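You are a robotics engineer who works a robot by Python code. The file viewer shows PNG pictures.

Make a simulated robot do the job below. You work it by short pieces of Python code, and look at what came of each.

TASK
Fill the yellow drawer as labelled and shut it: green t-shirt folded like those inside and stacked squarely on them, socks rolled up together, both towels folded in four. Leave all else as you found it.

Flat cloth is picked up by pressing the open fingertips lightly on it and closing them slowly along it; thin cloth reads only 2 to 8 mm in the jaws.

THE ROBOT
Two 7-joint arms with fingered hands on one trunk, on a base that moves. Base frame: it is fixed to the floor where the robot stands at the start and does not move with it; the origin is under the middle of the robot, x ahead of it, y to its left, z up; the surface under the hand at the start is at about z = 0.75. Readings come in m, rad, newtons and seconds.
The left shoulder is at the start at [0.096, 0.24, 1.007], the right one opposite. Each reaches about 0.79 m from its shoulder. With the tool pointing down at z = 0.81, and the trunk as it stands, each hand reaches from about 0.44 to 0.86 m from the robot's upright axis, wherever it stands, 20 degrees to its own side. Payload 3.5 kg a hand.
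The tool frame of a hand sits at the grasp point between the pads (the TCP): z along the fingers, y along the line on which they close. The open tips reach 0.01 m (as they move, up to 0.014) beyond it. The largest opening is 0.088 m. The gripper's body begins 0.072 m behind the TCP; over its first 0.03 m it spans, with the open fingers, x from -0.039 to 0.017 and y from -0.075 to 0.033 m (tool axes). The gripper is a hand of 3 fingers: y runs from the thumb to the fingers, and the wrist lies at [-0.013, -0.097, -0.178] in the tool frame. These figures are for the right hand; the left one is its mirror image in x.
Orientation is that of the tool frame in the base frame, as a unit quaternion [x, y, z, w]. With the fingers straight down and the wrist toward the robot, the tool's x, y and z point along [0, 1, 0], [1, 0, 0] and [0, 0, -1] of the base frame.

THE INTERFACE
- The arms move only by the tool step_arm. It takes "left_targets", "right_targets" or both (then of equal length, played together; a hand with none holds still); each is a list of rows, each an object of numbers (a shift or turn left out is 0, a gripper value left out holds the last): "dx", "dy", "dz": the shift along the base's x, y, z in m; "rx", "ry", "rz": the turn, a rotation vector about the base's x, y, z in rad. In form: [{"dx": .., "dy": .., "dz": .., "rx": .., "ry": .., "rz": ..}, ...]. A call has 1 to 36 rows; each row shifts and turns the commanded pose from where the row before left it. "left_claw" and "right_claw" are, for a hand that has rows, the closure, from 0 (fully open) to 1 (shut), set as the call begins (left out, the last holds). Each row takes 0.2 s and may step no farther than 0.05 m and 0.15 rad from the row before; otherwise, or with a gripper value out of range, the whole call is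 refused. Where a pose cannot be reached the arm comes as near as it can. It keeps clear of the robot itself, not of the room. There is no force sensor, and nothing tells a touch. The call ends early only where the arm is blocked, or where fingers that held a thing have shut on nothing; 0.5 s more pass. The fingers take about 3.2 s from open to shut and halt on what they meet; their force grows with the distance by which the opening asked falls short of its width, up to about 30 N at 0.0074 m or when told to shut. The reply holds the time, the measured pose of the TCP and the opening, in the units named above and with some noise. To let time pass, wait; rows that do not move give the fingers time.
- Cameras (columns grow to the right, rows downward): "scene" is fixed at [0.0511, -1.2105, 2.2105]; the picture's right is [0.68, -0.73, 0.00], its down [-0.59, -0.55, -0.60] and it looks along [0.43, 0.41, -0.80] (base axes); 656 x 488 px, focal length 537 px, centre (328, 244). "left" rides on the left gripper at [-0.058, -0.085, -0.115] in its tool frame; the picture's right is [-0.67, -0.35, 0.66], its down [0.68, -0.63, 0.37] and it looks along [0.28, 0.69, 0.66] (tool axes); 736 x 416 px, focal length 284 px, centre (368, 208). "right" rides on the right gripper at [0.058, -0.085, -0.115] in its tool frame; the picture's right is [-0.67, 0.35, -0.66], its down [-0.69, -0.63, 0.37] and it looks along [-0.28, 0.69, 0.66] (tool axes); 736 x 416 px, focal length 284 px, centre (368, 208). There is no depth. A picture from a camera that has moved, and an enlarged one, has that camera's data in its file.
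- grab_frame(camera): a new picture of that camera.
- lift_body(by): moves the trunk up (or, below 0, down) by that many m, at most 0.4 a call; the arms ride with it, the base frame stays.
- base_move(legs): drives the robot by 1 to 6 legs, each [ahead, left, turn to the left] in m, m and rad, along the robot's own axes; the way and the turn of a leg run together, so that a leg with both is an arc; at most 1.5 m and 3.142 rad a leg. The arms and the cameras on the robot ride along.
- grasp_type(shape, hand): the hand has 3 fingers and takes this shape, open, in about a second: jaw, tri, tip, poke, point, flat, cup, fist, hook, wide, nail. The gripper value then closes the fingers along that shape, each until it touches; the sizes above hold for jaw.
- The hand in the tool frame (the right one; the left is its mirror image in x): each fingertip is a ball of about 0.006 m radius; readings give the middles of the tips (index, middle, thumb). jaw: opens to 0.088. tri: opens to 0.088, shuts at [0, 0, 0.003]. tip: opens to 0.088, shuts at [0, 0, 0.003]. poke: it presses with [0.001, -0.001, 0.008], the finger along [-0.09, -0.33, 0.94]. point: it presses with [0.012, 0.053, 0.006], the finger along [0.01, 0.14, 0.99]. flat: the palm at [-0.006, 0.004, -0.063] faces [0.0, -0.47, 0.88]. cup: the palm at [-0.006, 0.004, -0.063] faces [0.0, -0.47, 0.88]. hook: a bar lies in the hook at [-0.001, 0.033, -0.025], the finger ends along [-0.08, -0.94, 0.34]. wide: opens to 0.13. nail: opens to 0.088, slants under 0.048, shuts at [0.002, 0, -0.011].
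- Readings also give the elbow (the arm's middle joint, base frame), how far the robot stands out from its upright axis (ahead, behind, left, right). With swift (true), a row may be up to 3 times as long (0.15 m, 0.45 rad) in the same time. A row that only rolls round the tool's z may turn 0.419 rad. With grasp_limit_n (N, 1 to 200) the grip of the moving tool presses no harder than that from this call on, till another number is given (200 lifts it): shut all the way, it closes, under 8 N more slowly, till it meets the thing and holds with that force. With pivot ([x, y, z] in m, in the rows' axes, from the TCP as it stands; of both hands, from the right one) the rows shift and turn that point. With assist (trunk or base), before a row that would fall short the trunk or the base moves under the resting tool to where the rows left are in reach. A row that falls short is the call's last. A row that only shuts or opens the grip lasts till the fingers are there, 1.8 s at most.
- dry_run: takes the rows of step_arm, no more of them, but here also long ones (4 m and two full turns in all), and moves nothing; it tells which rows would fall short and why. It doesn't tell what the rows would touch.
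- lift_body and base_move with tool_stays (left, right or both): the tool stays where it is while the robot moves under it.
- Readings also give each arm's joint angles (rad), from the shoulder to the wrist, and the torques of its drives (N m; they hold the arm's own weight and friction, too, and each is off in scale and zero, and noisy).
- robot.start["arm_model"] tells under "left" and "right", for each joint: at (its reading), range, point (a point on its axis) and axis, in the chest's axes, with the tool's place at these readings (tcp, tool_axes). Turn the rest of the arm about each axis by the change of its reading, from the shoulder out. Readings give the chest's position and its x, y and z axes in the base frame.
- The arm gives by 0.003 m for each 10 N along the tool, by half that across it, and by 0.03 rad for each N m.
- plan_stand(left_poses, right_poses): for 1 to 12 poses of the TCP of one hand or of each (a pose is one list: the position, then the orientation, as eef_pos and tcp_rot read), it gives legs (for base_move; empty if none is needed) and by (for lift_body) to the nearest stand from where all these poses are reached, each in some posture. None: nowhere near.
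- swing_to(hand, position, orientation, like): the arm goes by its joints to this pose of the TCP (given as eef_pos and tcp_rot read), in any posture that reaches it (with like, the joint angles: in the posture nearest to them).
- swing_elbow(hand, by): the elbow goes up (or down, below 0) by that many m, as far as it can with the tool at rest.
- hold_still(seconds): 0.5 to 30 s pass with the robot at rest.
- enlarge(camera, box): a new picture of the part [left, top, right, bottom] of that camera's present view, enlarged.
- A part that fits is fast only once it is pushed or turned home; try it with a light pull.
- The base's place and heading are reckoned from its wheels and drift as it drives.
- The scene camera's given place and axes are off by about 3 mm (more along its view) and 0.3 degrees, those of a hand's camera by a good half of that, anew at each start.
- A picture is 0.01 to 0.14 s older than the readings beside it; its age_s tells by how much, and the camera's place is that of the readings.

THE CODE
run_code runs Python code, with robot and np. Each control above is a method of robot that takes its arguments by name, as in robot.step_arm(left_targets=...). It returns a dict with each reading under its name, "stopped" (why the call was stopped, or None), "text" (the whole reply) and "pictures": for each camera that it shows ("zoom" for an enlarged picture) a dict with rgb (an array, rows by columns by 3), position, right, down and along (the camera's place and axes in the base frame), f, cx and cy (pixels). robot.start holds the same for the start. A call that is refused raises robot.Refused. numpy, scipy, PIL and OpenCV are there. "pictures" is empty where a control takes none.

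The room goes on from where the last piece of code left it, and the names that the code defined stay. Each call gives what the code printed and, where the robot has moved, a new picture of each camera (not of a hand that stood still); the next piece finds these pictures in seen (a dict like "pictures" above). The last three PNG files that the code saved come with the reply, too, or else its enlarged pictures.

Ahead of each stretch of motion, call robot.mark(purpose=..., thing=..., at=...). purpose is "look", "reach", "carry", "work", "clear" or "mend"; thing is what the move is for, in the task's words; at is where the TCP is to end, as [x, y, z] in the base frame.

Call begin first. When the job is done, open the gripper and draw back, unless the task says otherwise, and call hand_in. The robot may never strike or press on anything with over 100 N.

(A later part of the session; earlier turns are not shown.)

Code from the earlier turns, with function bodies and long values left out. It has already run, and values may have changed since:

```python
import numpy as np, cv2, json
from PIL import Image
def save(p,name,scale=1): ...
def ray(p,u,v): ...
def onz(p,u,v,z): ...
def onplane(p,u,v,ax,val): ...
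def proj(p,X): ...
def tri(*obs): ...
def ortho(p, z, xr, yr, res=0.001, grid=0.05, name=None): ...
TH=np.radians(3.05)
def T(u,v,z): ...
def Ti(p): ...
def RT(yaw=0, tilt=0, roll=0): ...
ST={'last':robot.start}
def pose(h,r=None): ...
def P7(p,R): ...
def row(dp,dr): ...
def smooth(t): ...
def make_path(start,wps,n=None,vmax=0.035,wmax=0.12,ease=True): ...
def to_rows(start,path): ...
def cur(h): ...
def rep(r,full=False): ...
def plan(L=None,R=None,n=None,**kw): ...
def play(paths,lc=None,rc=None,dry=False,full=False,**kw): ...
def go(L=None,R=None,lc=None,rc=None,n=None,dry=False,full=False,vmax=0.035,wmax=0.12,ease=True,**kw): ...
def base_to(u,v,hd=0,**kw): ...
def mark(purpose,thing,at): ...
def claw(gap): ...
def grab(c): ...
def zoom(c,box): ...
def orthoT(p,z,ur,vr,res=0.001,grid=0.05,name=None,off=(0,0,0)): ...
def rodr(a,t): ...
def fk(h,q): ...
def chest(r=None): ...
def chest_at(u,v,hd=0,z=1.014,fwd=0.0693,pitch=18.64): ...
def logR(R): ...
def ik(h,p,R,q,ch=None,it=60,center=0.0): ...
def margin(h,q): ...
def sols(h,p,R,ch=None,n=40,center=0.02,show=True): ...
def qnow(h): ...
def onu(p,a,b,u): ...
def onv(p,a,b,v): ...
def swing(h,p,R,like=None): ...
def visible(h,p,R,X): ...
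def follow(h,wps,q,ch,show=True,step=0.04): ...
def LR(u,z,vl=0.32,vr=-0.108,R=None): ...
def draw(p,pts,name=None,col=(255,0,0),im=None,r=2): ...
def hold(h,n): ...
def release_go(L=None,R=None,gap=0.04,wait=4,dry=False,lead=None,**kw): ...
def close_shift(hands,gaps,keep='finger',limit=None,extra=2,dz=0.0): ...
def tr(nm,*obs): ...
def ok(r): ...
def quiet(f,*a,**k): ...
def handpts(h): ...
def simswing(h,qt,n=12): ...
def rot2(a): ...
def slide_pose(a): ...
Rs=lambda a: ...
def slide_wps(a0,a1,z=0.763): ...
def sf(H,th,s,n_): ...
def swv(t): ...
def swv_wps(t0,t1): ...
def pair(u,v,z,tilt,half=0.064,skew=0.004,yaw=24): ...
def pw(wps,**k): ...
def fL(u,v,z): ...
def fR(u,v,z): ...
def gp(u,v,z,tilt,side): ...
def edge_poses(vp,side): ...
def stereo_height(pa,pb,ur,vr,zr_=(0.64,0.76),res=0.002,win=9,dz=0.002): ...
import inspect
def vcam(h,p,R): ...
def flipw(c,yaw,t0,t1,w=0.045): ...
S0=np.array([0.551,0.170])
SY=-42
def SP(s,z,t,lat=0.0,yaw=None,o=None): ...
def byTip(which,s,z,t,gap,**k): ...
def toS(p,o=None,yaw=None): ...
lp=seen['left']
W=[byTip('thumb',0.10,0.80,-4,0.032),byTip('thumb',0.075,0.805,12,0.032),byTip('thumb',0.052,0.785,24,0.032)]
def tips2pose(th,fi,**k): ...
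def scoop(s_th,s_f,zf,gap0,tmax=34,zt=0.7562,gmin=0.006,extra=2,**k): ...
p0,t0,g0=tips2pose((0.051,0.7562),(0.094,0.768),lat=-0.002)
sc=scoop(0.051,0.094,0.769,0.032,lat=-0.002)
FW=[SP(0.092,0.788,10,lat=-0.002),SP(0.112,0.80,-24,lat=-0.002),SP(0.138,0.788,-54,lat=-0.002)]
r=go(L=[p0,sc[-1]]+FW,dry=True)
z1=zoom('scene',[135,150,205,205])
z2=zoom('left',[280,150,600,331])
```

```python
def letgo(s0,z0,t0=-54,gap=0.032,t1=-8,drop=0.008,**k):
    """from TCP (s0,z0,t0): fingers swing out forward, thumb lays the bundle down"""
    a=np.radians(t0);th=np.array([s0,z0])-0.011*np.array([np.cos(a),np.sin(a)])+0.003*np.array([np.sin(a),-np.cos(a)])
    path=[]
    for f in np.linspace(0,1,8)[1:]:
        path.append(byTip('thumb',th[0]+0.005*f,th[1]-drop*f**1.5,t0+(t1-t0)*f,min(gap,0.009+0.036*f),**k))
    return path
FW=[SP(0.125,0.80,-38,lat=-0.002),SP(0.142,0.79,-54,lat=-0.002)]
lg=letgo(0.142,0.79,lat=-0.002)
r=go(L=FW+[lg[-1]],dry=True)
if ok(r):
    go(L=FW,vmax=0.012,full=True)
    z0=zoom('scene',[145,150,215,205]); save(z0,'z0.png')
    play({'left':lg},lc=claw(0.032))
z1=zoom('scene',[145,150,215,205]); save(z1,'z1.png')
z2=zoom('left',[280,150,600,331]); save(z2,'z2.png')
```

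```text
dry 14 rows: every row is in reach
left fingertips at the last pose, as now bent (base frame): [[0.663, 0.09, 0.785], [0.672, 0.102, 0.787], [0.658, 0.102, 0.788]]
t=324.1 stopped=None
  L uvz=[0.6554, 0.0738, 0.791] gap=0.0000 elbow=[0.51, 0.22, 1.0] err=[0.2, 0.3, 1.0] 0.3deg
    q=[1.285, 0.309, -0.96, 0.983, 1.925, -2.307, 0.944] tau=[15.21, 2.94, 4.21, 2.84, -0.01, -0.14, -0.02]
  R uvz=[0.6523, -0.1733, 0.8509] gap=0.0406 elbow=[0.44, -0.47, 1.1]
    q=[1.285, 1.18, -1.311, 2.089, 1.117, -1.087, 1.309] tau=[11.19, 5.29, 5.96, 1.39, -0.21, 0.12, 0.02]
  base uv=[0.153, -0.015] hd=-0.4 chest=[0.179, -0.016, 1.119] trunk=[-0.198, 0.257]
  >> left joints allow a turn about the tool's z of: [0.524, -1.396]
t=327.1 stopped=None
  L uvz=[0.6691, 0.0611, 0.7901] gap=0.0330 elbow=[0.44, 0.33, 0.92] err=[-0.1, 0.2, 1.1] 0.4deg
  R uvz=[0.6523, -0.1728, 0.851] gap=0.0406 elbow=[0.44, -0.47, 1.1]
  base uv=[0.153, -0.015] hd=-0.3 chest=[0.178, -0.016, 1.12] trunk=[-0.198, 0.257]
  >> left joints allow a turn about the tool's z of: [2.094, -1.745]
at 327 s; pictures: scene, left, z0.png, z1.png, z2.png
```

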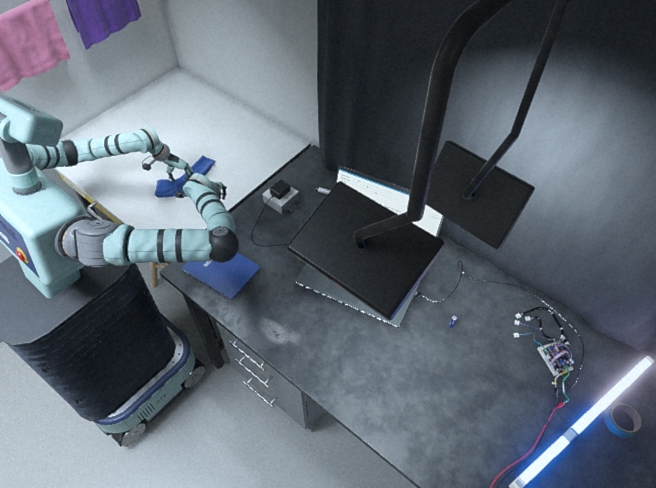

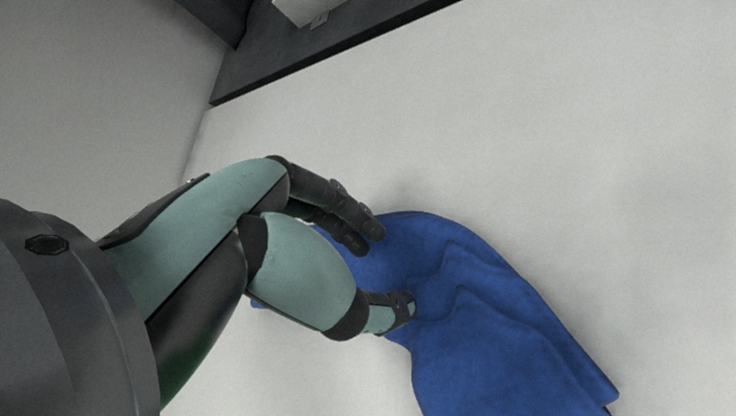

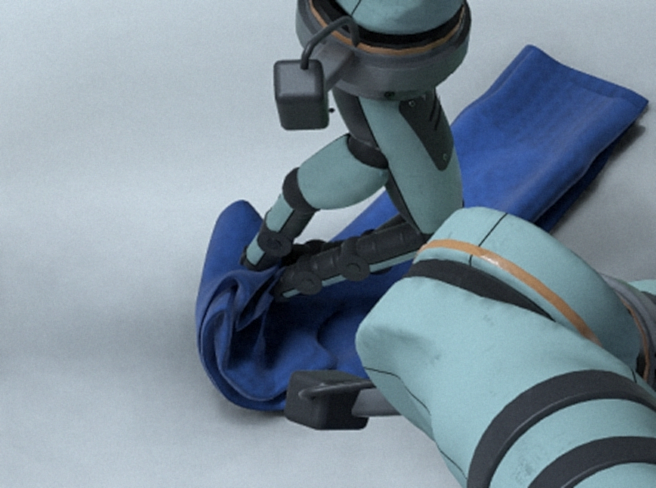

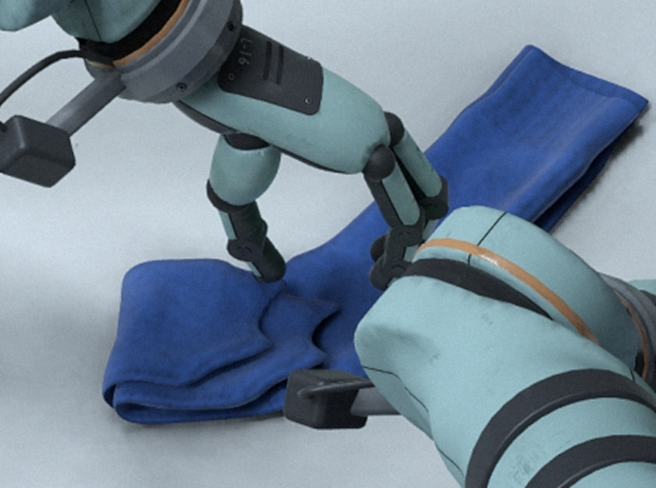

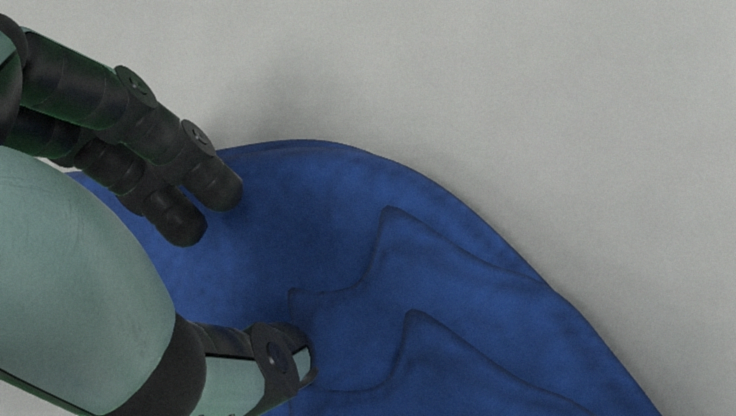

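```python
for nm,a,b in(('BhornR',(326,365),(386,208)),('BhornL',(339,306),(290,290)),('AhornR',(271,344),(410,312))):
    print(toS(tr(nm,(z1,*a),(z2,*b))))
print('Bnotch',toS(Ti(onz(z2,360,280,0.764))),'Anotch',toS(Ti(onz(z2,385,385,0.768))))
lp=seen['left']
print('foldR',toS(tr('f',(z1,104,398),(lp,612,414))), 'foldL',toS(Ti(onz(z1,128,272,0.765))))
def orthoS(p,z,sr=(0.0,0.3),lr=(-0.12,0.12),res=0.0005,name=None,o=None,yaw=None,grid=0.02):
    yaw=SY if yaw is None else yaw;o=S0 if o is None else o
    d=np.array([np.cos(np.radians(yaw)),np.sin(np.radians(yaw))]);n=np.array([-d[1],d[0]])
    ss=np.arange(sr[1],sr[0],-res);ls=np.arange(lr[1],lr[0],-res);S,Lm=np.meshgrid(ss,ls,indexing='ij')
    U=o[0]+S*d[0]+Lm*n[0];V=o[1]+S*d[1]+Lm*n[1]
    P=np.stack([U*np.cos(TH)-V*np.sin(TH),U*np.sin(TH)+V*np.cos(TH),np.full_like(U,z)],-1)
    uv=proj(p,P).astype(np.float32);uv[((P-np.array(p['position']))@np.array(p['along']))<=0.01]=-10
    im=np.ascontiguousarray(cv2.remap(p['rgb'],uv[...,0],uv[...,1],cv2.INTER_CUBIC));ov=im.copy()
    for x in np.arange(np.ceil(sr[0]/grid)*grid,sr[1],grid): cv2.line(ov,(0,int((sr[1]-x)/res)),(im.shape[1],int((sr[1]-x)/res)),(255,255,0),1)
    for y in np.arange(np.ceil(lr[0]/grid)*grid,lr[1],grid): cv2.line(ov,(int((lr[1]-y)/res),0),(int((lr[1]-y)/res),im.shape[0]),(255,255,0),1)
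    im=cv2.addWeighted(im,0.8,ov,0.2,0)
    for x in np.arange(np.ceil(sr[0]/grid)*grid,sr[1],grid): cv2.putText(im,'%.2f'%x,(2,int((sr[1]-x)/res)-2),0,0.4,(255,60,60),1)
    for y in np.arange(np.ceil(lr[0]/grid)*grid,lr[1],grid): cv2.putText(im,'%.2f'%y,(int((lr[1]-y)/res)+1,11),0,0.35,(255,60,60),1)
    if name: Image.fromarray(im).save(name)
    return im
Image.fromarray(np.hstack([orthoS(z1,0.764,(0.03,0.23),(-0.08,0.1)),orthoS(lp,0.764,(0.03,0.23),(-0.08,0.1))])).save('o.png')
```

```text
BhornR [0.6432 0.0418 0.7665] [0.0012, 0.0012]
[ 0.1543 -0.0336  0.7665]
BhornL [0.6686 0.0658 0.7627] [0.0, 0.0]
[0.1572 0.0012 0.7627]
AhornR [0.6336 0.0644 0.77  ] [0.0002, 0.0002]
[ 0.1321 -0.0232  0.77  ]
Bnotch [ 0.1469 -0.0163  0.764 ] Anotch [ 0.1239 -0.0081  0.768 ]
f [0.5729 0.0972 0.7652] [0.0003, 0.0003]
foldR [ 0.065  -0.0394  0.7652] foldL [0.0707 0.0303 0.765 ]
at 327 s; pictures: o.png
```

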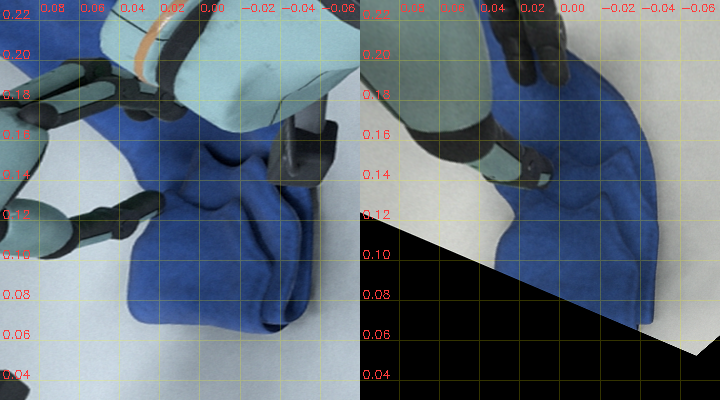

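```python
a,t,gp=tips2pose((0.094,0.7655),(0.138,0.7628),lat=-0.012)
b,_,_=tips2pose((0.094,0.785),(0.138,0.7823),lat=-0.012)
c,_,_=tips2pose((0.052,0.7655),(0.096,0.7628),lat=-0.007)
print(t,gp)
mark('mend','socks',c[0])
go(L=[b,a],vmax=0.015)
z0=zoom('scene',[135,150,215,210]); save(z0,'z0.png')
go(L=[c],vmax=0.008,full=True)
z1=zoom('scene',[135,150,215,210]); save(z1,'z1.png')
```

```text
-3.5114743155222263 0.0315827630712958
t=328.5 stopped=None
  L uvz=[0.6292, 0.0827, 0.7678] gap=0.0330 elbow=[0.39, 0.37, 0.9] err=[-0.3, -0.4, 0.7] 0.4deg
  R uvz=[0.6522, -0.1726, 0.851] gap=0.0406 elbow=[0.44, -0.47, 1.1]
  base uv=[0.153, -0.015] hd=-0.3 chest=[0.178, -0.015, 1.12] trunk=[-0.198, 0.257]
  >> left joints allow a turn about the tool's z of: [4.538, -1.745]
t=330.4 stopped=None
  L uvz=[0.6017, 0.1142, 0.7682] gap=0.0330 elbow=[0.36, 0.4, 0.9] err=[0.1, -0.7, 1.1] 0.4deg
    q=[0.546, 0.724, -0.595, 2.03, 1.138, -1.473, 0.635] tau=[7.62, 4.41, 4.27, 3.92, -0.01, 0.07, 0.06]
  R uvz=[0.6522, -0.1726, 0.851] gap=0.0406 elbow=[0.44, -0.47, 1.1]
    q=[1.283, 1.178, -1.312, 2.084, 1.117, -1.084, 1.306] tau=[11.19, 4.81, 5.98, 1.63, -0.22, 0.12, 0.02]
  base uv=[0.153, -0.015] hd=-0.3 chest=[0.178, -0.015, 1.12] trunk=[-0.198, 0.257]
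  >> left joints allow a turn about the tool's z of: [4.712, -1.745]
at 330 s; pictures: scene, left, z0.png, z1.png
```

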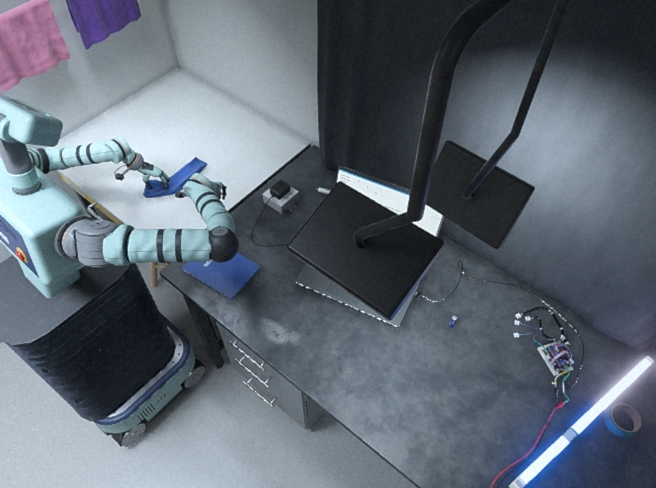

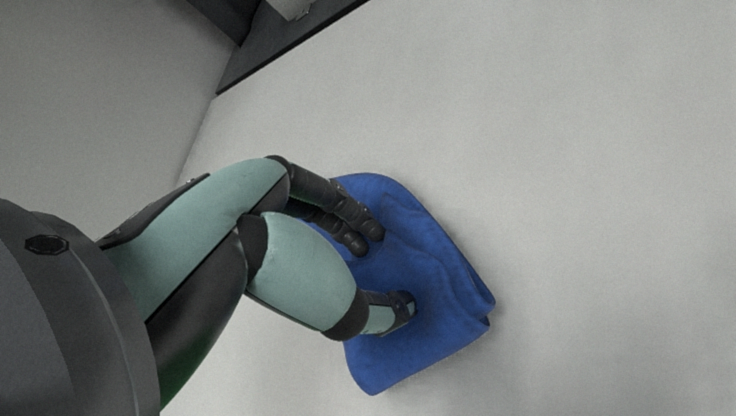

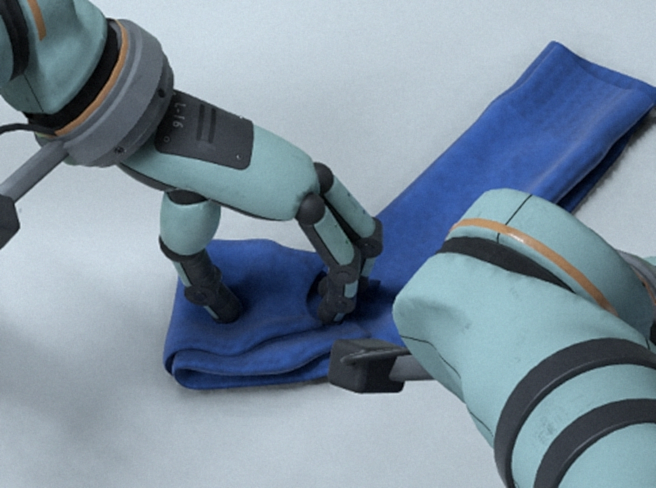

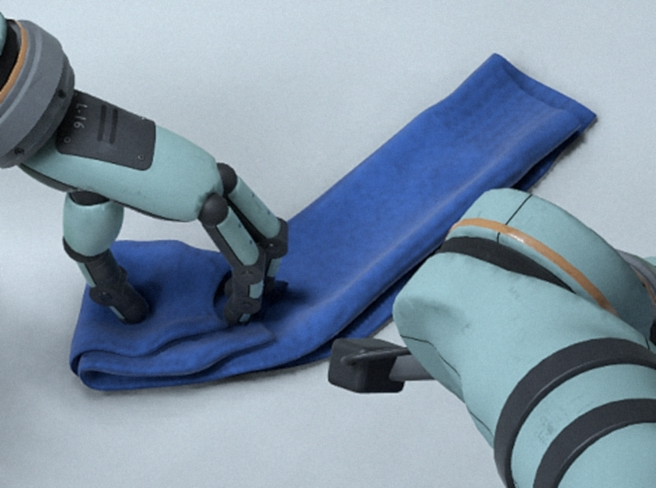

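```python
up,_,_=tips2pose((0.054,0.782),(0.098,0.779),lat=-0.007)
ov,_,_=tips2pose((0.090,0.781),(0.134,0.777),lat=-0.008)
a,t,gp=tips2pose((0.093,0.7628),(0.137,0.7585),lat=-0.008);print(t,gp)
go(L=[up,ov,a],vmax=0.015)
z0=zoom('left',[280,150,600,331]); save(z0,'z0.png')
path=[]
for i in range(1,9):
    g_=min(0.074,0.032+0.0055*i)
    path.append(tips2pose((0.137-g_-0.0125,0.7628),(0.137,0.7585),lat=-0.008)[0])
play({'left':path+[path[-1]]},lc=claw(0.074),full=True)
z1=zoom('scene',[125,150,205,210]); save(z1,'z1.png')
z2=zoom('left',[280,150,640,416]); save(z2,'z2.png')
```

```text
-5.5816359401919104 0.0317096143389648
t=331.9 stopped=None
  L uvz=[0.6319, 0.086, 0.7652] gap=0.0322 elbow=[0.39, 0.36, 0.9] err=[0.4, -0.7, 1.6] 0.3deg
  R uvz=[0.6521, -0.1728, 0.8512] gap=0.0406 elbow=[0.44, -0.47, 1.1]
  base uv=[0.153, -0.015] hd=-0.4 chest=[0.178, -0.015, 1.12] trunk=[-0.198, 0.257]
  >> left joints allow a turn about the tool's z of: [4.538, -1.745]
t=334.1 stopped=None
  L uvz=[0.6155, 0.1004, 0.7649] gap=0.0387 elbow=[0.37, 0.38, 0.9] err=[-0.1, -0.7, 1.3] 0.4deg
    q=[0.59, 0.686, -0.625, 1.972, 1.108, -1.456, 0.634] tau=[8.32, 3.4, 3.96, 3.82, -0.01, 0.01, 0.03]
  R uvz=[0.6523, -0.1727, 0.851] gap=0.0406 elbow=[0.44, -0.47, 1.1]
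    q=[1.283, 1.178, -1.312, 2.084, 1.117, -1.084, 1.306] tau=[11.24, 5.27, 6.06, 1.56, -0.22, 0.12, 0.03]
  base uv=[0.153, -0.015] hd=-0.3 chest=[0.178, -0.015, 1.12] trunk=[-0.198, 0.257]
  >> left joints allow a turn about the tool's z of: [4.538, -1.745]
at 334 s; pictures: scene, left, z0.png, z1.png, z2.png
```

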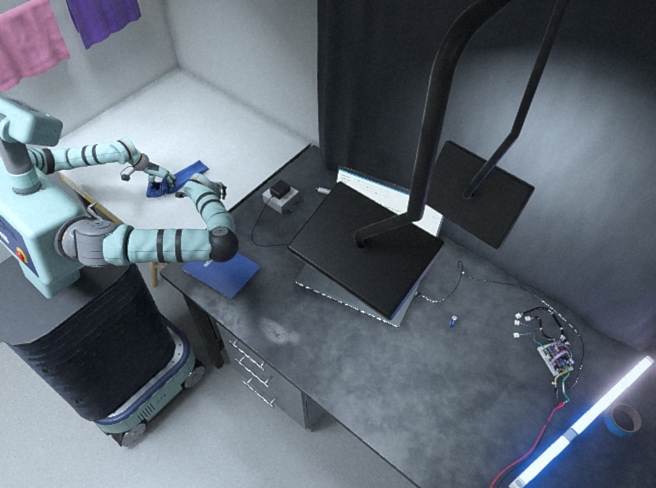

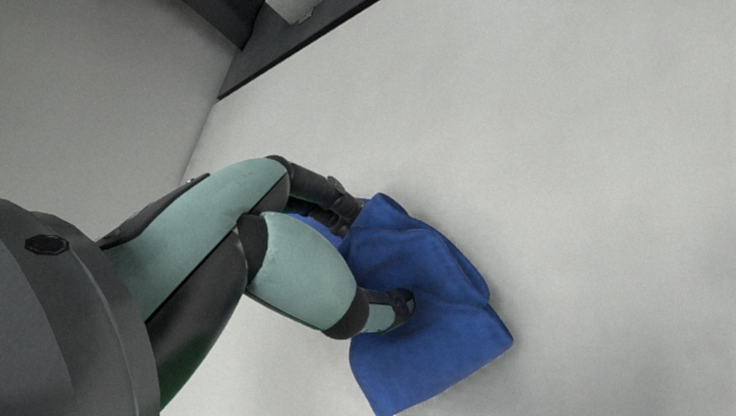

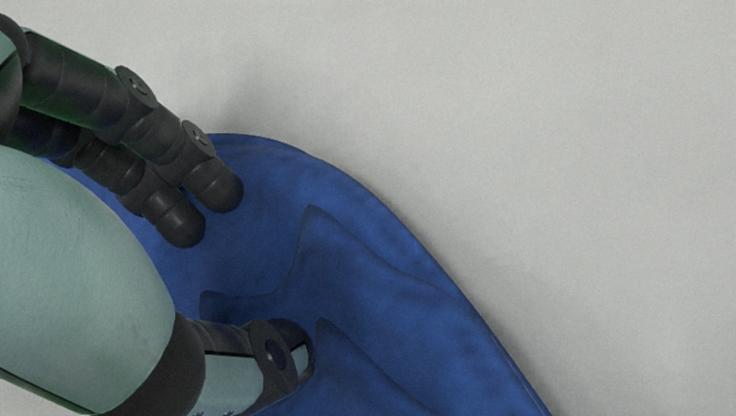

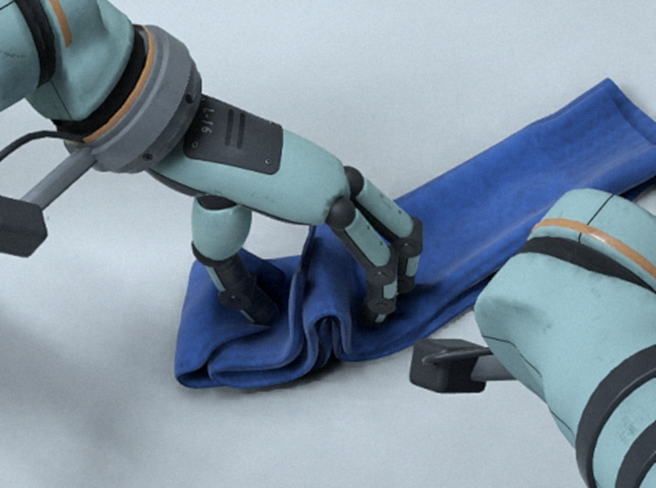

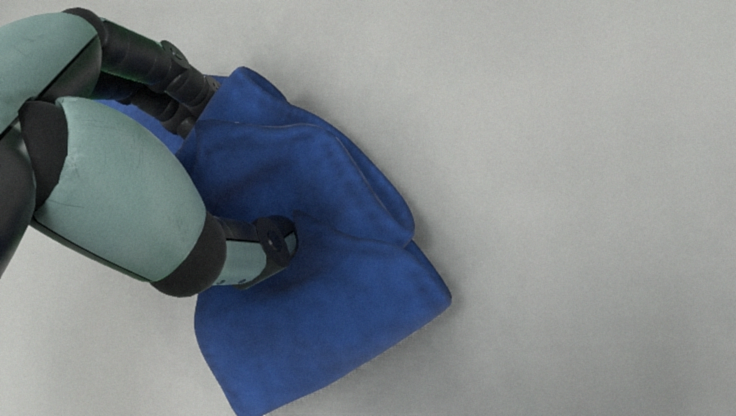

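```python
print(ST['last']['text'])
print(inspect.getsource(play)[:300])
z1=zoom('scene',[140,165,185,200]); save(z1,'z1.png')
pr_=grab('right'); z3=zoom('right',[0,0,300,170]); save(z3,'z3.png')
r=robot.grab_frame(camera='left'); print(r['text'][:600]); save(r['pictures']['left'],'l.png')
```

```text
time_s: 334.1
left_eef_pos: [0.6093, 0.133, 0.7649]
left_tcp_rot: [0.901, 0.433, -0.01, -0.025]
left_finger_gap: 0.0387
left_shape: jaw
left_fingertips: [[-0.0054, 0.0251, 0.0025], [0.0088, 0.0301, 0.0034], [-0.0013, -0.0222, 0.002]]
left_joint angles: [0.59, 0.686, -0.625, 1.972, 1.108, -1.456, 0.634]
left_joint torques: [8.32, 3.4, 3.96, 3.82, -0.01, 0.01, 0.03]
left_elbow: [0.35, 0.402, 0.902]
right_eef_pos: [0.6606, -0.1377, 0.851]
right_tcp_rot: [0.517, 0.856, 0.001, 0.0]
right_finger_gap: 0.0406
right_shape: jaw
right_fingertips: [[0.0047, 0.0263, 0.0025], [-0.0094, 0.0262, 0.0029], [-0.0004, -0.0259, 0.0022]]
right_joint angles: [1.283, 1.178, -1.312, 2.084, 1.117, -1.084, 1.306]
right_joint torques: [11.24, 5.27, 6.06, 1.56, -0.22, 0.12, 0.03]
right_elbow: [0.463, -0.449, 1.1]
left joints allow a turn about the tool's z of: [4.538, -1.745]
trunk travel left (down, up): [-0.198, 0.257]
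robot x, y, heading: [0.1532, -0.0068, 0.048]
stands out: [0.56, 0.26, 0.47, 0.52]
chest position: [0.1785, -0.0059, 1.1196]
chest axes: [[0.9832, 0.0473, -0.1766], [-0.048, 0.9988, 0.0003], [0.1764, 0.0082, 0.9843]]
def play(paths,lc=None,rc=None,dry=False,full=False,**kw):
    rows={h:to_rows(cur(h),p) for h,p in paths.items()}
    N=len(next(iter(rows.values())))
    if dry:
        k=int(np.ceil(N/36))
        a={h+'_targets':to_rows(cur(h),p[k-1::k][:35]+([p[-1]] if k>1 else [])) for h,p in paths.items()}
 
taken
at 334 s; pictures: z1.png, z3.png, l.png
```

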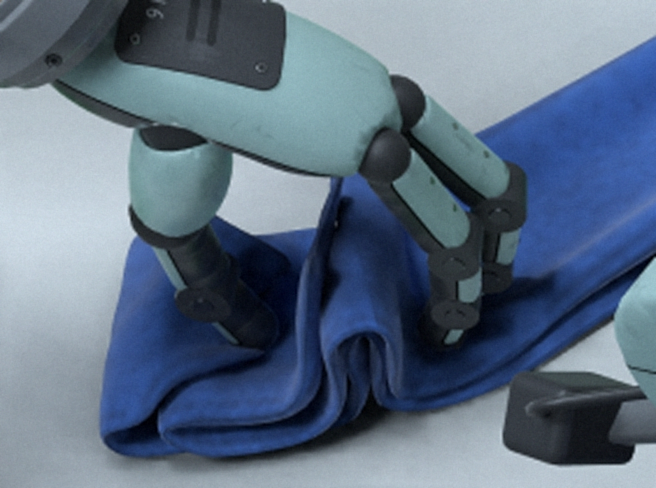

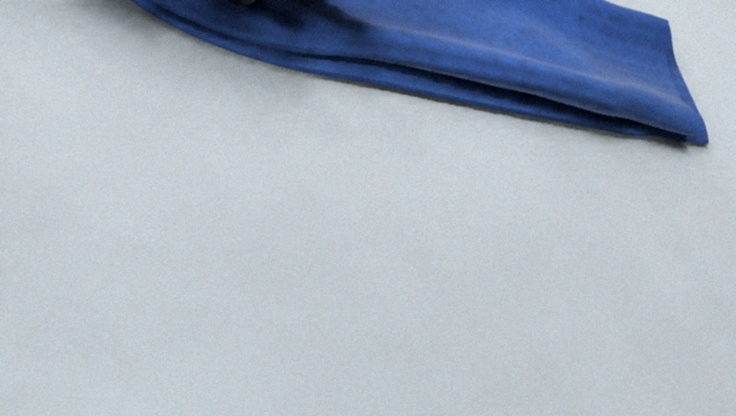

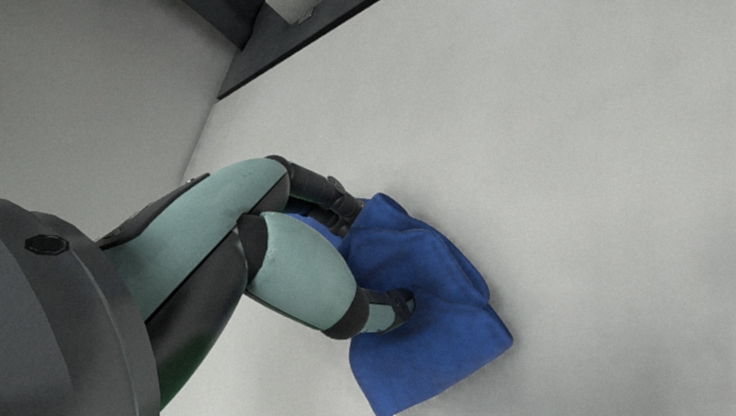

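```python
s_now=toS(Ti(pose('left')[0]));print(s_now)
sf=s_now[0]+0.0275
path=[]
for i in range(1,10):
    g_=min(0.086,0.039+0.0055*i)
    path.append(tips2pose((sf-g_-0.0125,0.7634),(sf,0.7585),lat=-0.008)[0])
play({'left':path+[path[-1]]},lc=claw(0.086),grasp_limit_n=1,full=True)
print(ST['last']['left_fingertips'])
z1=zoom('scene',[125,150,205,210]); save(z1,'z1.png')
z2=zoom('left',[280,150,736,416]); save(z2,'z2.png')
```

```text
[ 0.0945 -0.0086  0.7649]
t=336.6 stopped=None
  L uvz=[0.6002, 0.1143, 0.7656] gap=0.0793 elbow=[0.35, 0.4, 0.9] err=[0.2, -0.8, 1.7] 0.5deg
    q=[0.536, 0.737, -0.604, 2.037, 1.117, -1.435, 0.627] tau=[8.21, 4.44, 4.24, 3.58, -0.08, 0.04, 0.03]
  R uvz=[0.6523, -0.1727, 0.851] gap=0.0406 elbow=[0.44, -0.47, 1.1]
    q=[1.283, 1.178, -1.312, 2.084, 1.117, -1.084, 1.306] tau=[11.04, 4.91, 5.95, 1.36, -0.21, 0.07, 0.0]
  base uv=[0.153, -0.015] hd=-0.3 chest=[0.178, -0.015, 1.12] trunk=[-0.198, 0.257]
  >> left joints allow a turn about the tool's z of: [4.712, -1.745]
[[-0.0045, 0.0492, 0.0014], [0.0089, 0.0477, 0.0033], [-0.0001, -0.0489, 0.0015]]
at 338 s; pictures: scene, left, z1.png, z2.png
```

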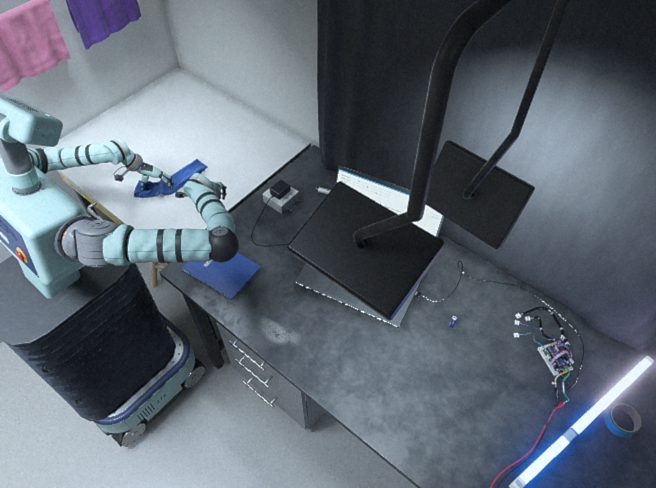

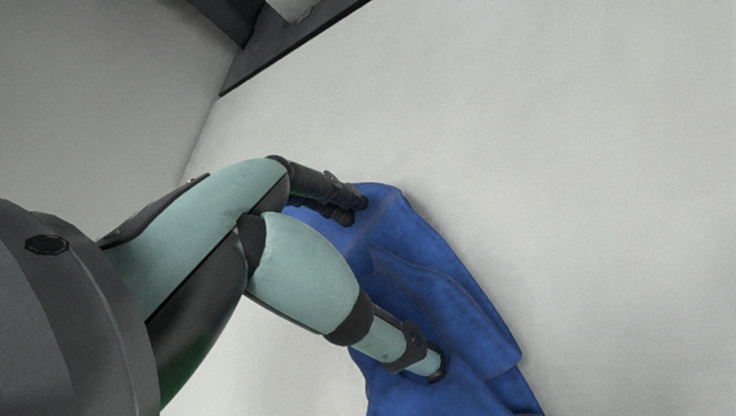

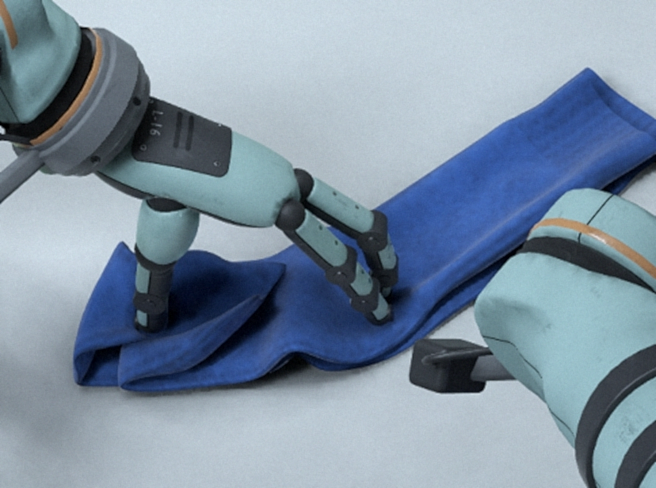

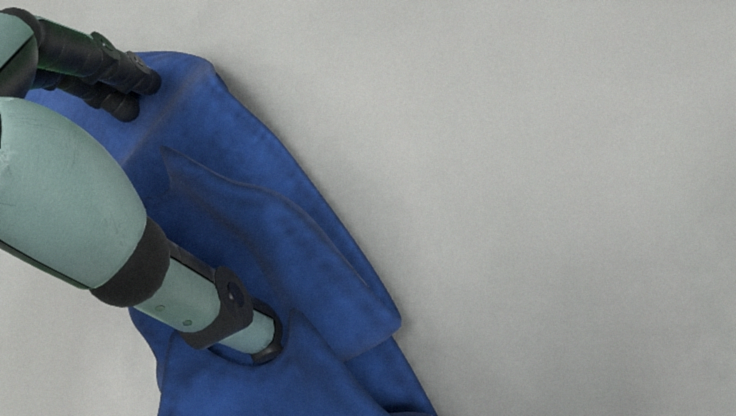

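```python
mark('reach','socks',SP(0.0,0.768,16)[0])
p,Rr=cur('left')
go(L=[(p+np.array([0,0,0.025]),Rr)],n=3)
pre=byTip('thumb',-0.028,0.785,16,0.044,lat=-0.004)
go(L=[byTip('thumb',0.0,0.797,6,0.06,lat=-0.006),pre],lc=claw(0.044),n=7,full=True)
z1=zoom('scene',[120,155,190,210]); save(z1,'z1.png')
lp=seen['left']
z2=zoom('left',[280,150,600,331]); save(z2,'z2.png')
Image.fromarray(np.hstack([orthoS(z1,0.764,(-0.04,0.18),(-0.08,0.1)),orthoS(grab('left'),0.764,(-0.04,0.18),(-0.08,0.1))])).save('o.png')
```

```text
t=339.0 stopped=None
  L uvz=[0.6005, 0.1143, 0.7898] gap=0.0801 elbow=[0.36, 0.4, 0.91] err=[0.5, -0.8, 0.9] 0.4deg
  R uvz=[0.6524, -0.1727, 0.8511] gap=0.0406 elbow=[0.44, -0.47, 1.1]
  base uv=[0.153, -0.015] hd=-0.3 chest=[0.178, -0.015, 1.119] trunk=[-0.198, 0.257]
  >> left joints allow a turn about the tool's z of: [4.712, -1.745]
t=341.5 stopped=None
  L uvz=[0.5469, 0.1664, 0.7963] gap=0.0437 elbow=[0.23, 0.46, 0.92] err=[-0.3, -1.5, 0.6] 0.2deg
    q=[0.068, 0.906, -0.321, 2.309, 0.991, -0.934, 0.307] tau=[3.09, 5.29, 4.01, 4.3, -0.08, 0.38, 0.06]
  R uvz=[0.6523, -0.1723, 0.851] gap=0.0406 elbow=[0.44, -0.47, 1.1]
    q=[1.285, 1.178, -1.312, 2.084, 1.119, -1.084, 1.304] tau=[11.22, 5.1, 6.29, 1.35, -0.21, 0.09, 0.0]
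  base uv=[0.153, -0.015] hd=-0.3 chest=[0.177, -0.015, 1.119] trunk=[-0.198, 0.257]
  >> left joints allow a turn about the tool's z of: [4.712, -1.396]
at 342 s; pictures: scene, left, z1.png, z2.png, o.png
```

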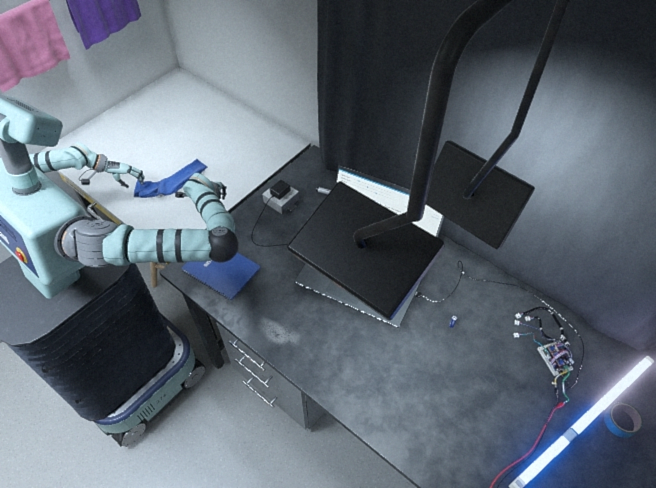

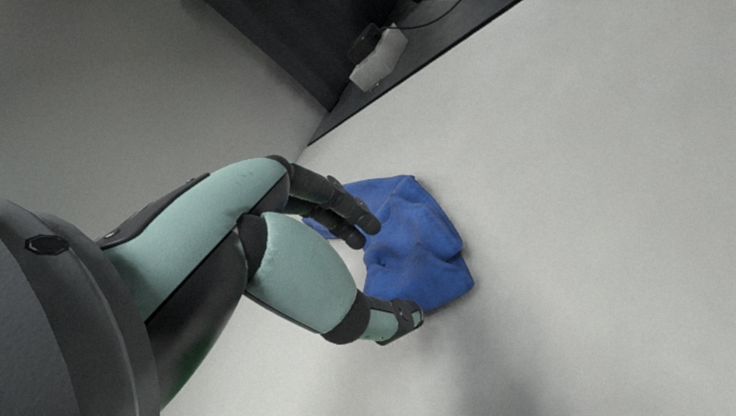

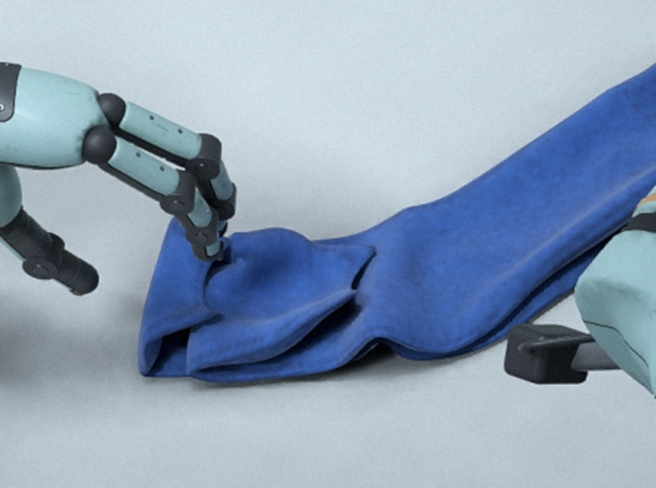

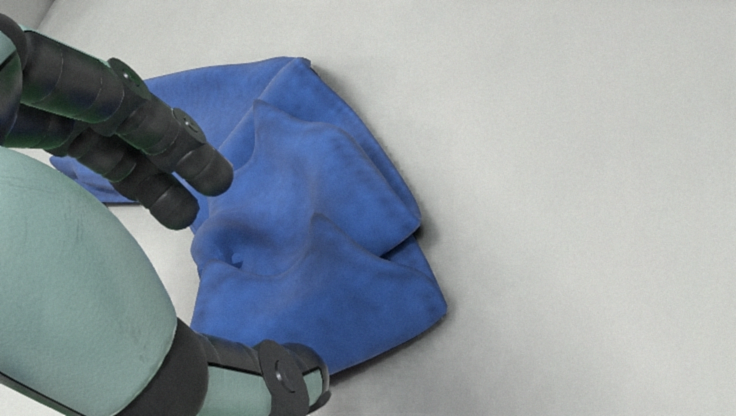

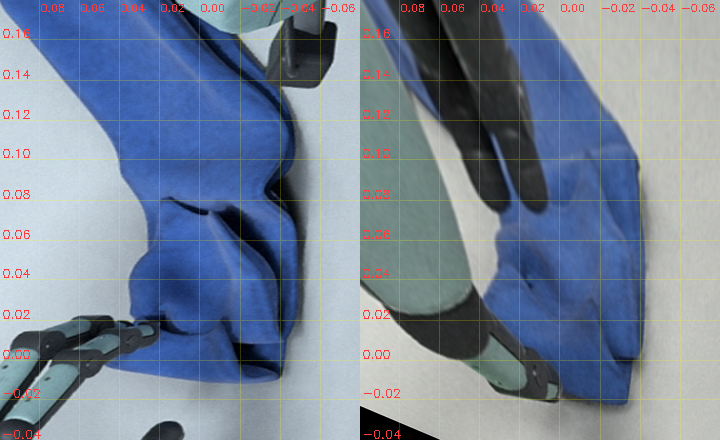

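```python
LT=-0.002
p0,t0,g0=tips2pose((-0.0295,0.7562),(0.026,0.766),lat=LT);print(t0,g0)
sc=scoop(-0.0295,0.026,0.768,0.044,tmax=30,lat=LT)
go(L=[p0],vmax=0.012)
play({'left':sc},lc=1,grasp_limit_n=14)
print(ST['last']['left_fingertips'],toS(Ti(pose('left')[0])))
z0=zoom('scene',[120,155,190,210]); save(z0,'z0.png')
FW=[SP(0.018,0.788,8,lat=LT),SP(0.045,0.803,-22,lat=LT),SP(0.078,0.796,-46,lat=LT),SP(0.096,0.782,-52,lat=LT)]
mark('work','socks',FW[-1][0])
r=go(L=FW,dry=True)
if ok(r): go(L=FW,vmax=0.012,full=True)
z1=zoom('scene',[130,150,200,205]); save(z1,'z1.png')
z2=zoom('left',[280,150,600,331]); save(z2,'z2.png')
```

```text
10.013868976003124 0.04385858408441433
t=342.8 stopped=None
  L uvz=[0.5479, 0.1681, 0.7653] gap=0.0437 elbow=[0.24, 0.45, 0.91] err=[-0.2, -1.8, 1.2] 0.2deg
  R uvz=[0.6523, -0.1725, 0.8509] gap=0.0406 elbow=[0.44, -0.47, 1.1]
  base uv=[0.153, -0.015] hd=-0.3 chest=[0.177, -0.015, 1.12] trunk=[-0.198, 0.257]
  >> left joints allow a turn about the tool's z of: [4.363, -1.571]
t=345.1 stopped=None
  L uvz=[0.5623, 0.1558, 0.7661] gap=0.0000 elbow=[0.2, 0.44, 0.9] err=[0.2, -1.5, 2.6] 0.3deg
  R uvz=[0.652, -0.1726, 0.851] gap=0.0406 elbow=[0.44, -0.47, 1.1]
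  base uv=[0.153, -0.015] hd=-0.3 chest=[0.177, -0.015, 1.12] trunk=[-0.198, 0.257]
  >> left joints allow a turn about the tool's z of: [0.349, -0.873]
[[-0.005, 0.0046, 0.0032], [0.009, 0.0033, 0.0047], [0.0005, -0.0105, 0.0024]] [ 0.0179 -0.003   0.7661]
dry 14 rows: every row is in reach
left fingertips at the last pose, as now bent (base frame): [[0.61, 0.133, 0.779], [0.618, 0.145, 0.778], [0.608, 0.142, 0.789]]
t=349.1 stopped=None
  L uvz=[0.6204, 0.1025, 0.7825] gap=0.0000 elbow=[0.5, 0.28, 1.0] err=[-0.6, -1.7, 0.5] 0.3deg
    q=[1.215, 0.501, -1.061, 1.307, 1.981, -2.224, 1.045] tau=[15.0, 2.62, 5.46, 2.49, 0.03, -0.11, -0.05]
  R uvz=[0.6522, -0.1729, 0.851] gap=0.0406 elbow=[0.44, -0.47, 1.1]
    q=[1.285, 1.18, -1.312, 2.089, 1.117, -1.087, 1.309] tau=[11.15, 5.25, 5.88, 1.32, -0.18, 0.08, -0.07]
  base uv=[0.153, -0.015] hd=-0.4 chest=[0.179, -0.016, 1.119] trunk=[-0.198, 0.257]
  >> left joints allow a turn about the tool's z of: [1.047, -1.745]
at 349 s; pictures: scene, left, z0.png, z1.png, z2.png
```

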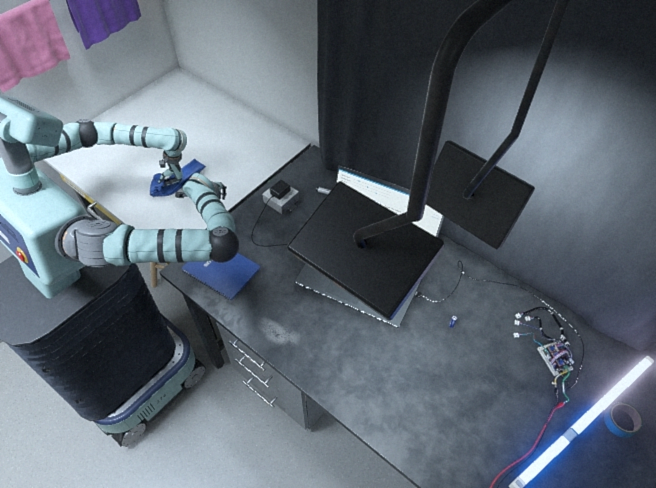

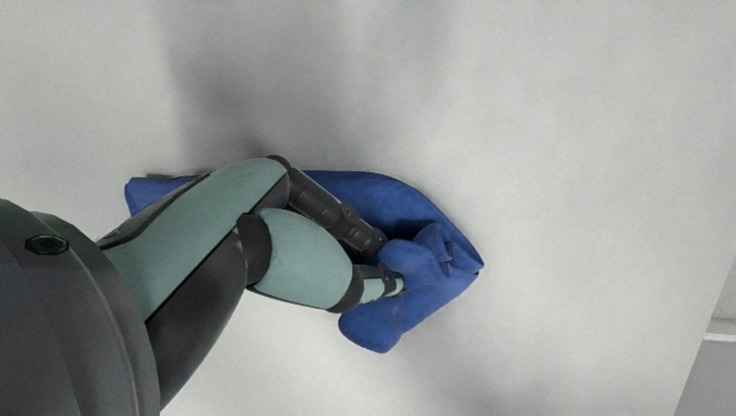

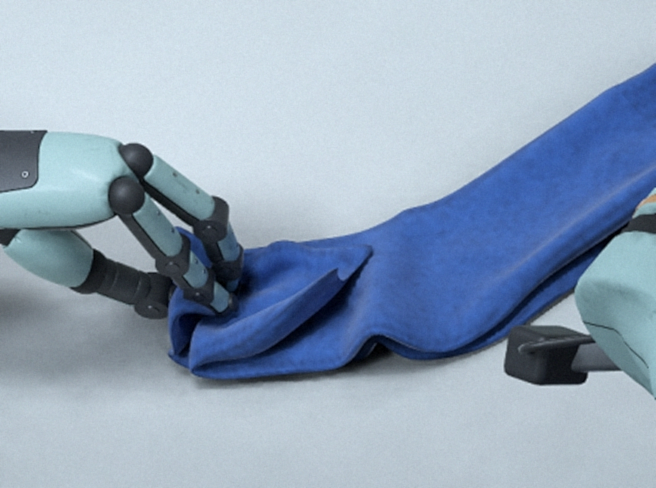

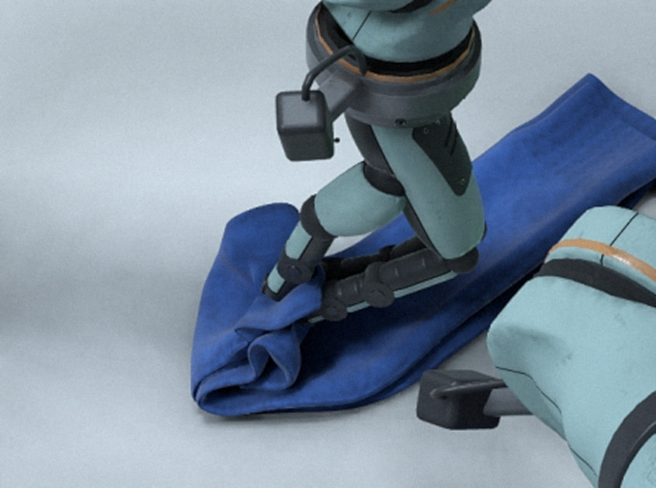

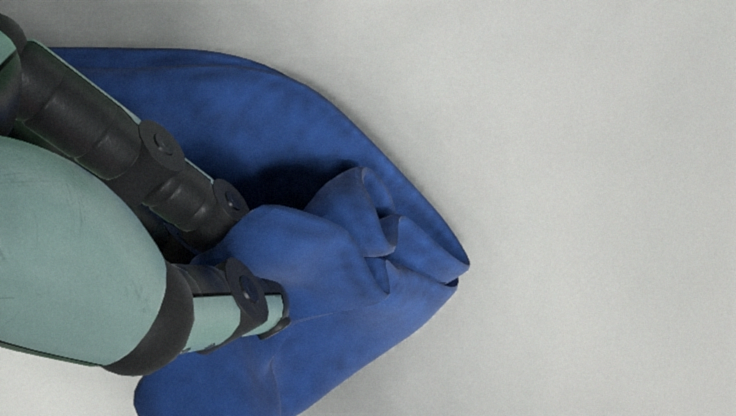

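```python
lg=letgo(0.096,0.782,t0=-52,drop=0.014,lat=LT)
play({'left':lg},lc=claw(0.034),grasp_limit_n=1)
z0=zoom('scene',[130,150,200,205]); save(z0,'z0.png')
mark('reach','socks',SP(0.06,0.768,16)[0])
W=[byTip('thumb',0.09,0.80,-4,0.034,lat=LT),byTip('thumb',0.06,0.808,10,0.034,lat=LT),byTip('thumb',0.03,0.792,18,0.034,lat=LT)]
go(L=W,vmax=0.02,full=True)
z1=zoom('scene',[130,150,200,205]); save(z1,'z1.png')
z2=zoom('left',[280,150,600,331]); save(z2,'z2.png')
```

```text
t=350.9 stopped=None
  L uvz=[0.6344, 0.0903, 0.7755] gap=0.0333 elbow=[0.41, 0.37, 0.92] err=[-0.4, -1.6, 0.8] 0.1deg
  R uvz=[0.6519, -0.1725, 0.8513] gap=0.0406 elbow=[0.44, -0.47, 1.1]
  base uv=[0.153, -0.015] hd=-0.4 chest=[0.178, -0.015, 1.12] trunk=[-0.198, 0.257]
  >> left joints allow a turn about the tool's z of: [4.538, -1.745]
t=352.6 stopped=None
  L uvz=[0.5877, 0.1327, 0.8026] gap=0.0333 elbow=[0.28, 0.44, 0.9] err=[-0.2, -1.4, 0.5] 0.2deg
    q=[0.255, 0.84, -0.426, 2.215, 0.948, -0.962, 0.384] tau=[5.36, 5.45, 4.65, 4.44, -0.04, 0.37, 0.04]
  R uvz=[0.6523, -0.1723, 0.8511] gap=0.0406 elbow=[0.44, -0.47, 1.1]
    q=[1.285, 1.178, -1.312, 2.084, 1.119, -1.086, 1.304] tau=[11.31, 4.4, 6.05, 1.2, -0.21, 0.07, -0.05]
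  base uv=[0.153, -0.015] hd=-0.4 chest=[0.178, -0.015, 1.119] trunk=[-0.198, 0.257]
  >> left joints allow a turn about the tool's z of: [4.712, -1.396]
at 353 s; pictures: scene, left, z0.png, z1.png, z2.png
```

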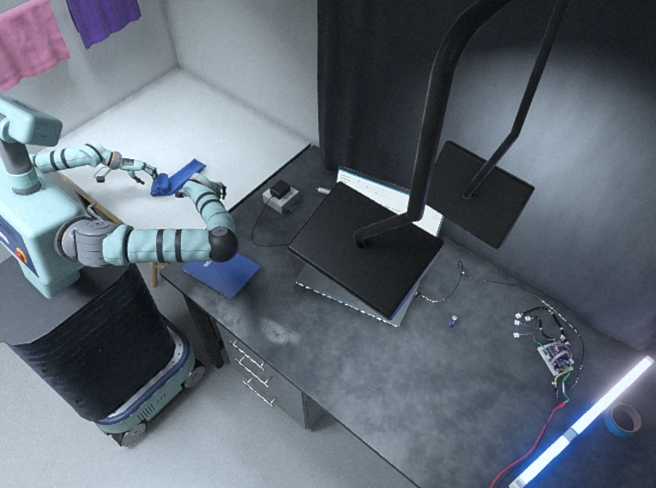

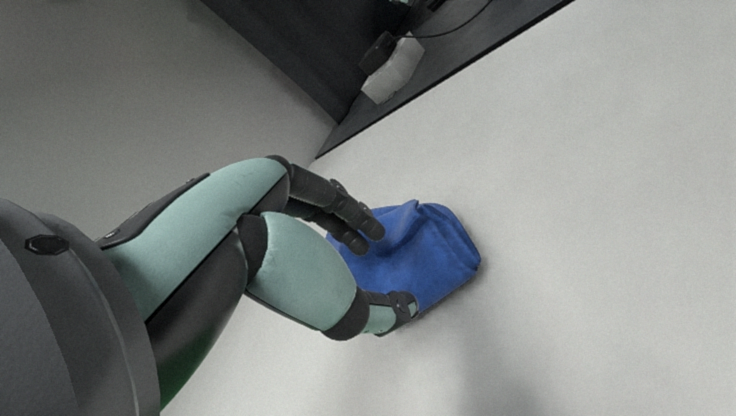

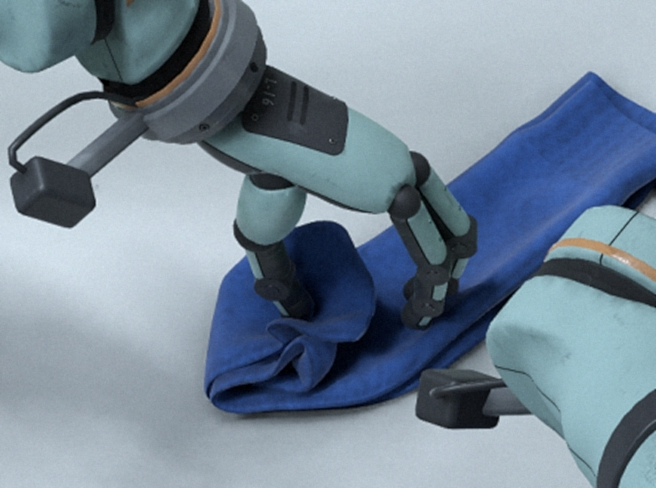

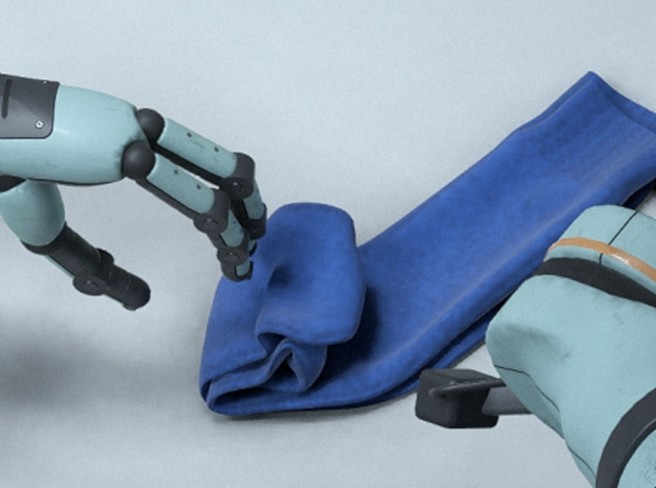

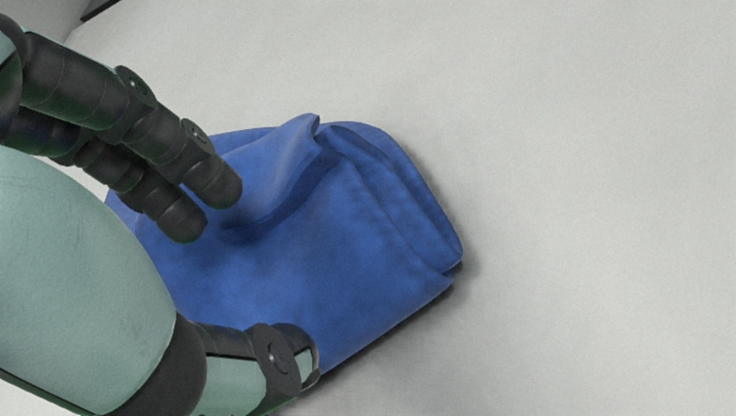

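```python
lp=grab('left')
z1=zoom('scene',[135,145,220,210]); save(z1,'z1.png')
a=orthoT(z1,0.757,(0.53,0.83),(-0.02,0.22),res=0.0005,grid=0.02)
b=orthoT(z1,0.775,(0.53,0.83),(-0.02,0.22),res=0.0005,grid=0.02)
c=orthoT(lp,0.765,(0.53,0.83),(-0.02,0.22),res=0.0005,grid=0.02)
Image.fromarray(np.hstack([a,b,c])).save('o.png')
pr_=grab('right'); z3=zoom('right',[0,0,300,170]); save(z3,'z3.png')
```

```text
at 353 s; pictures: z1.png, o.png, z3.png
```

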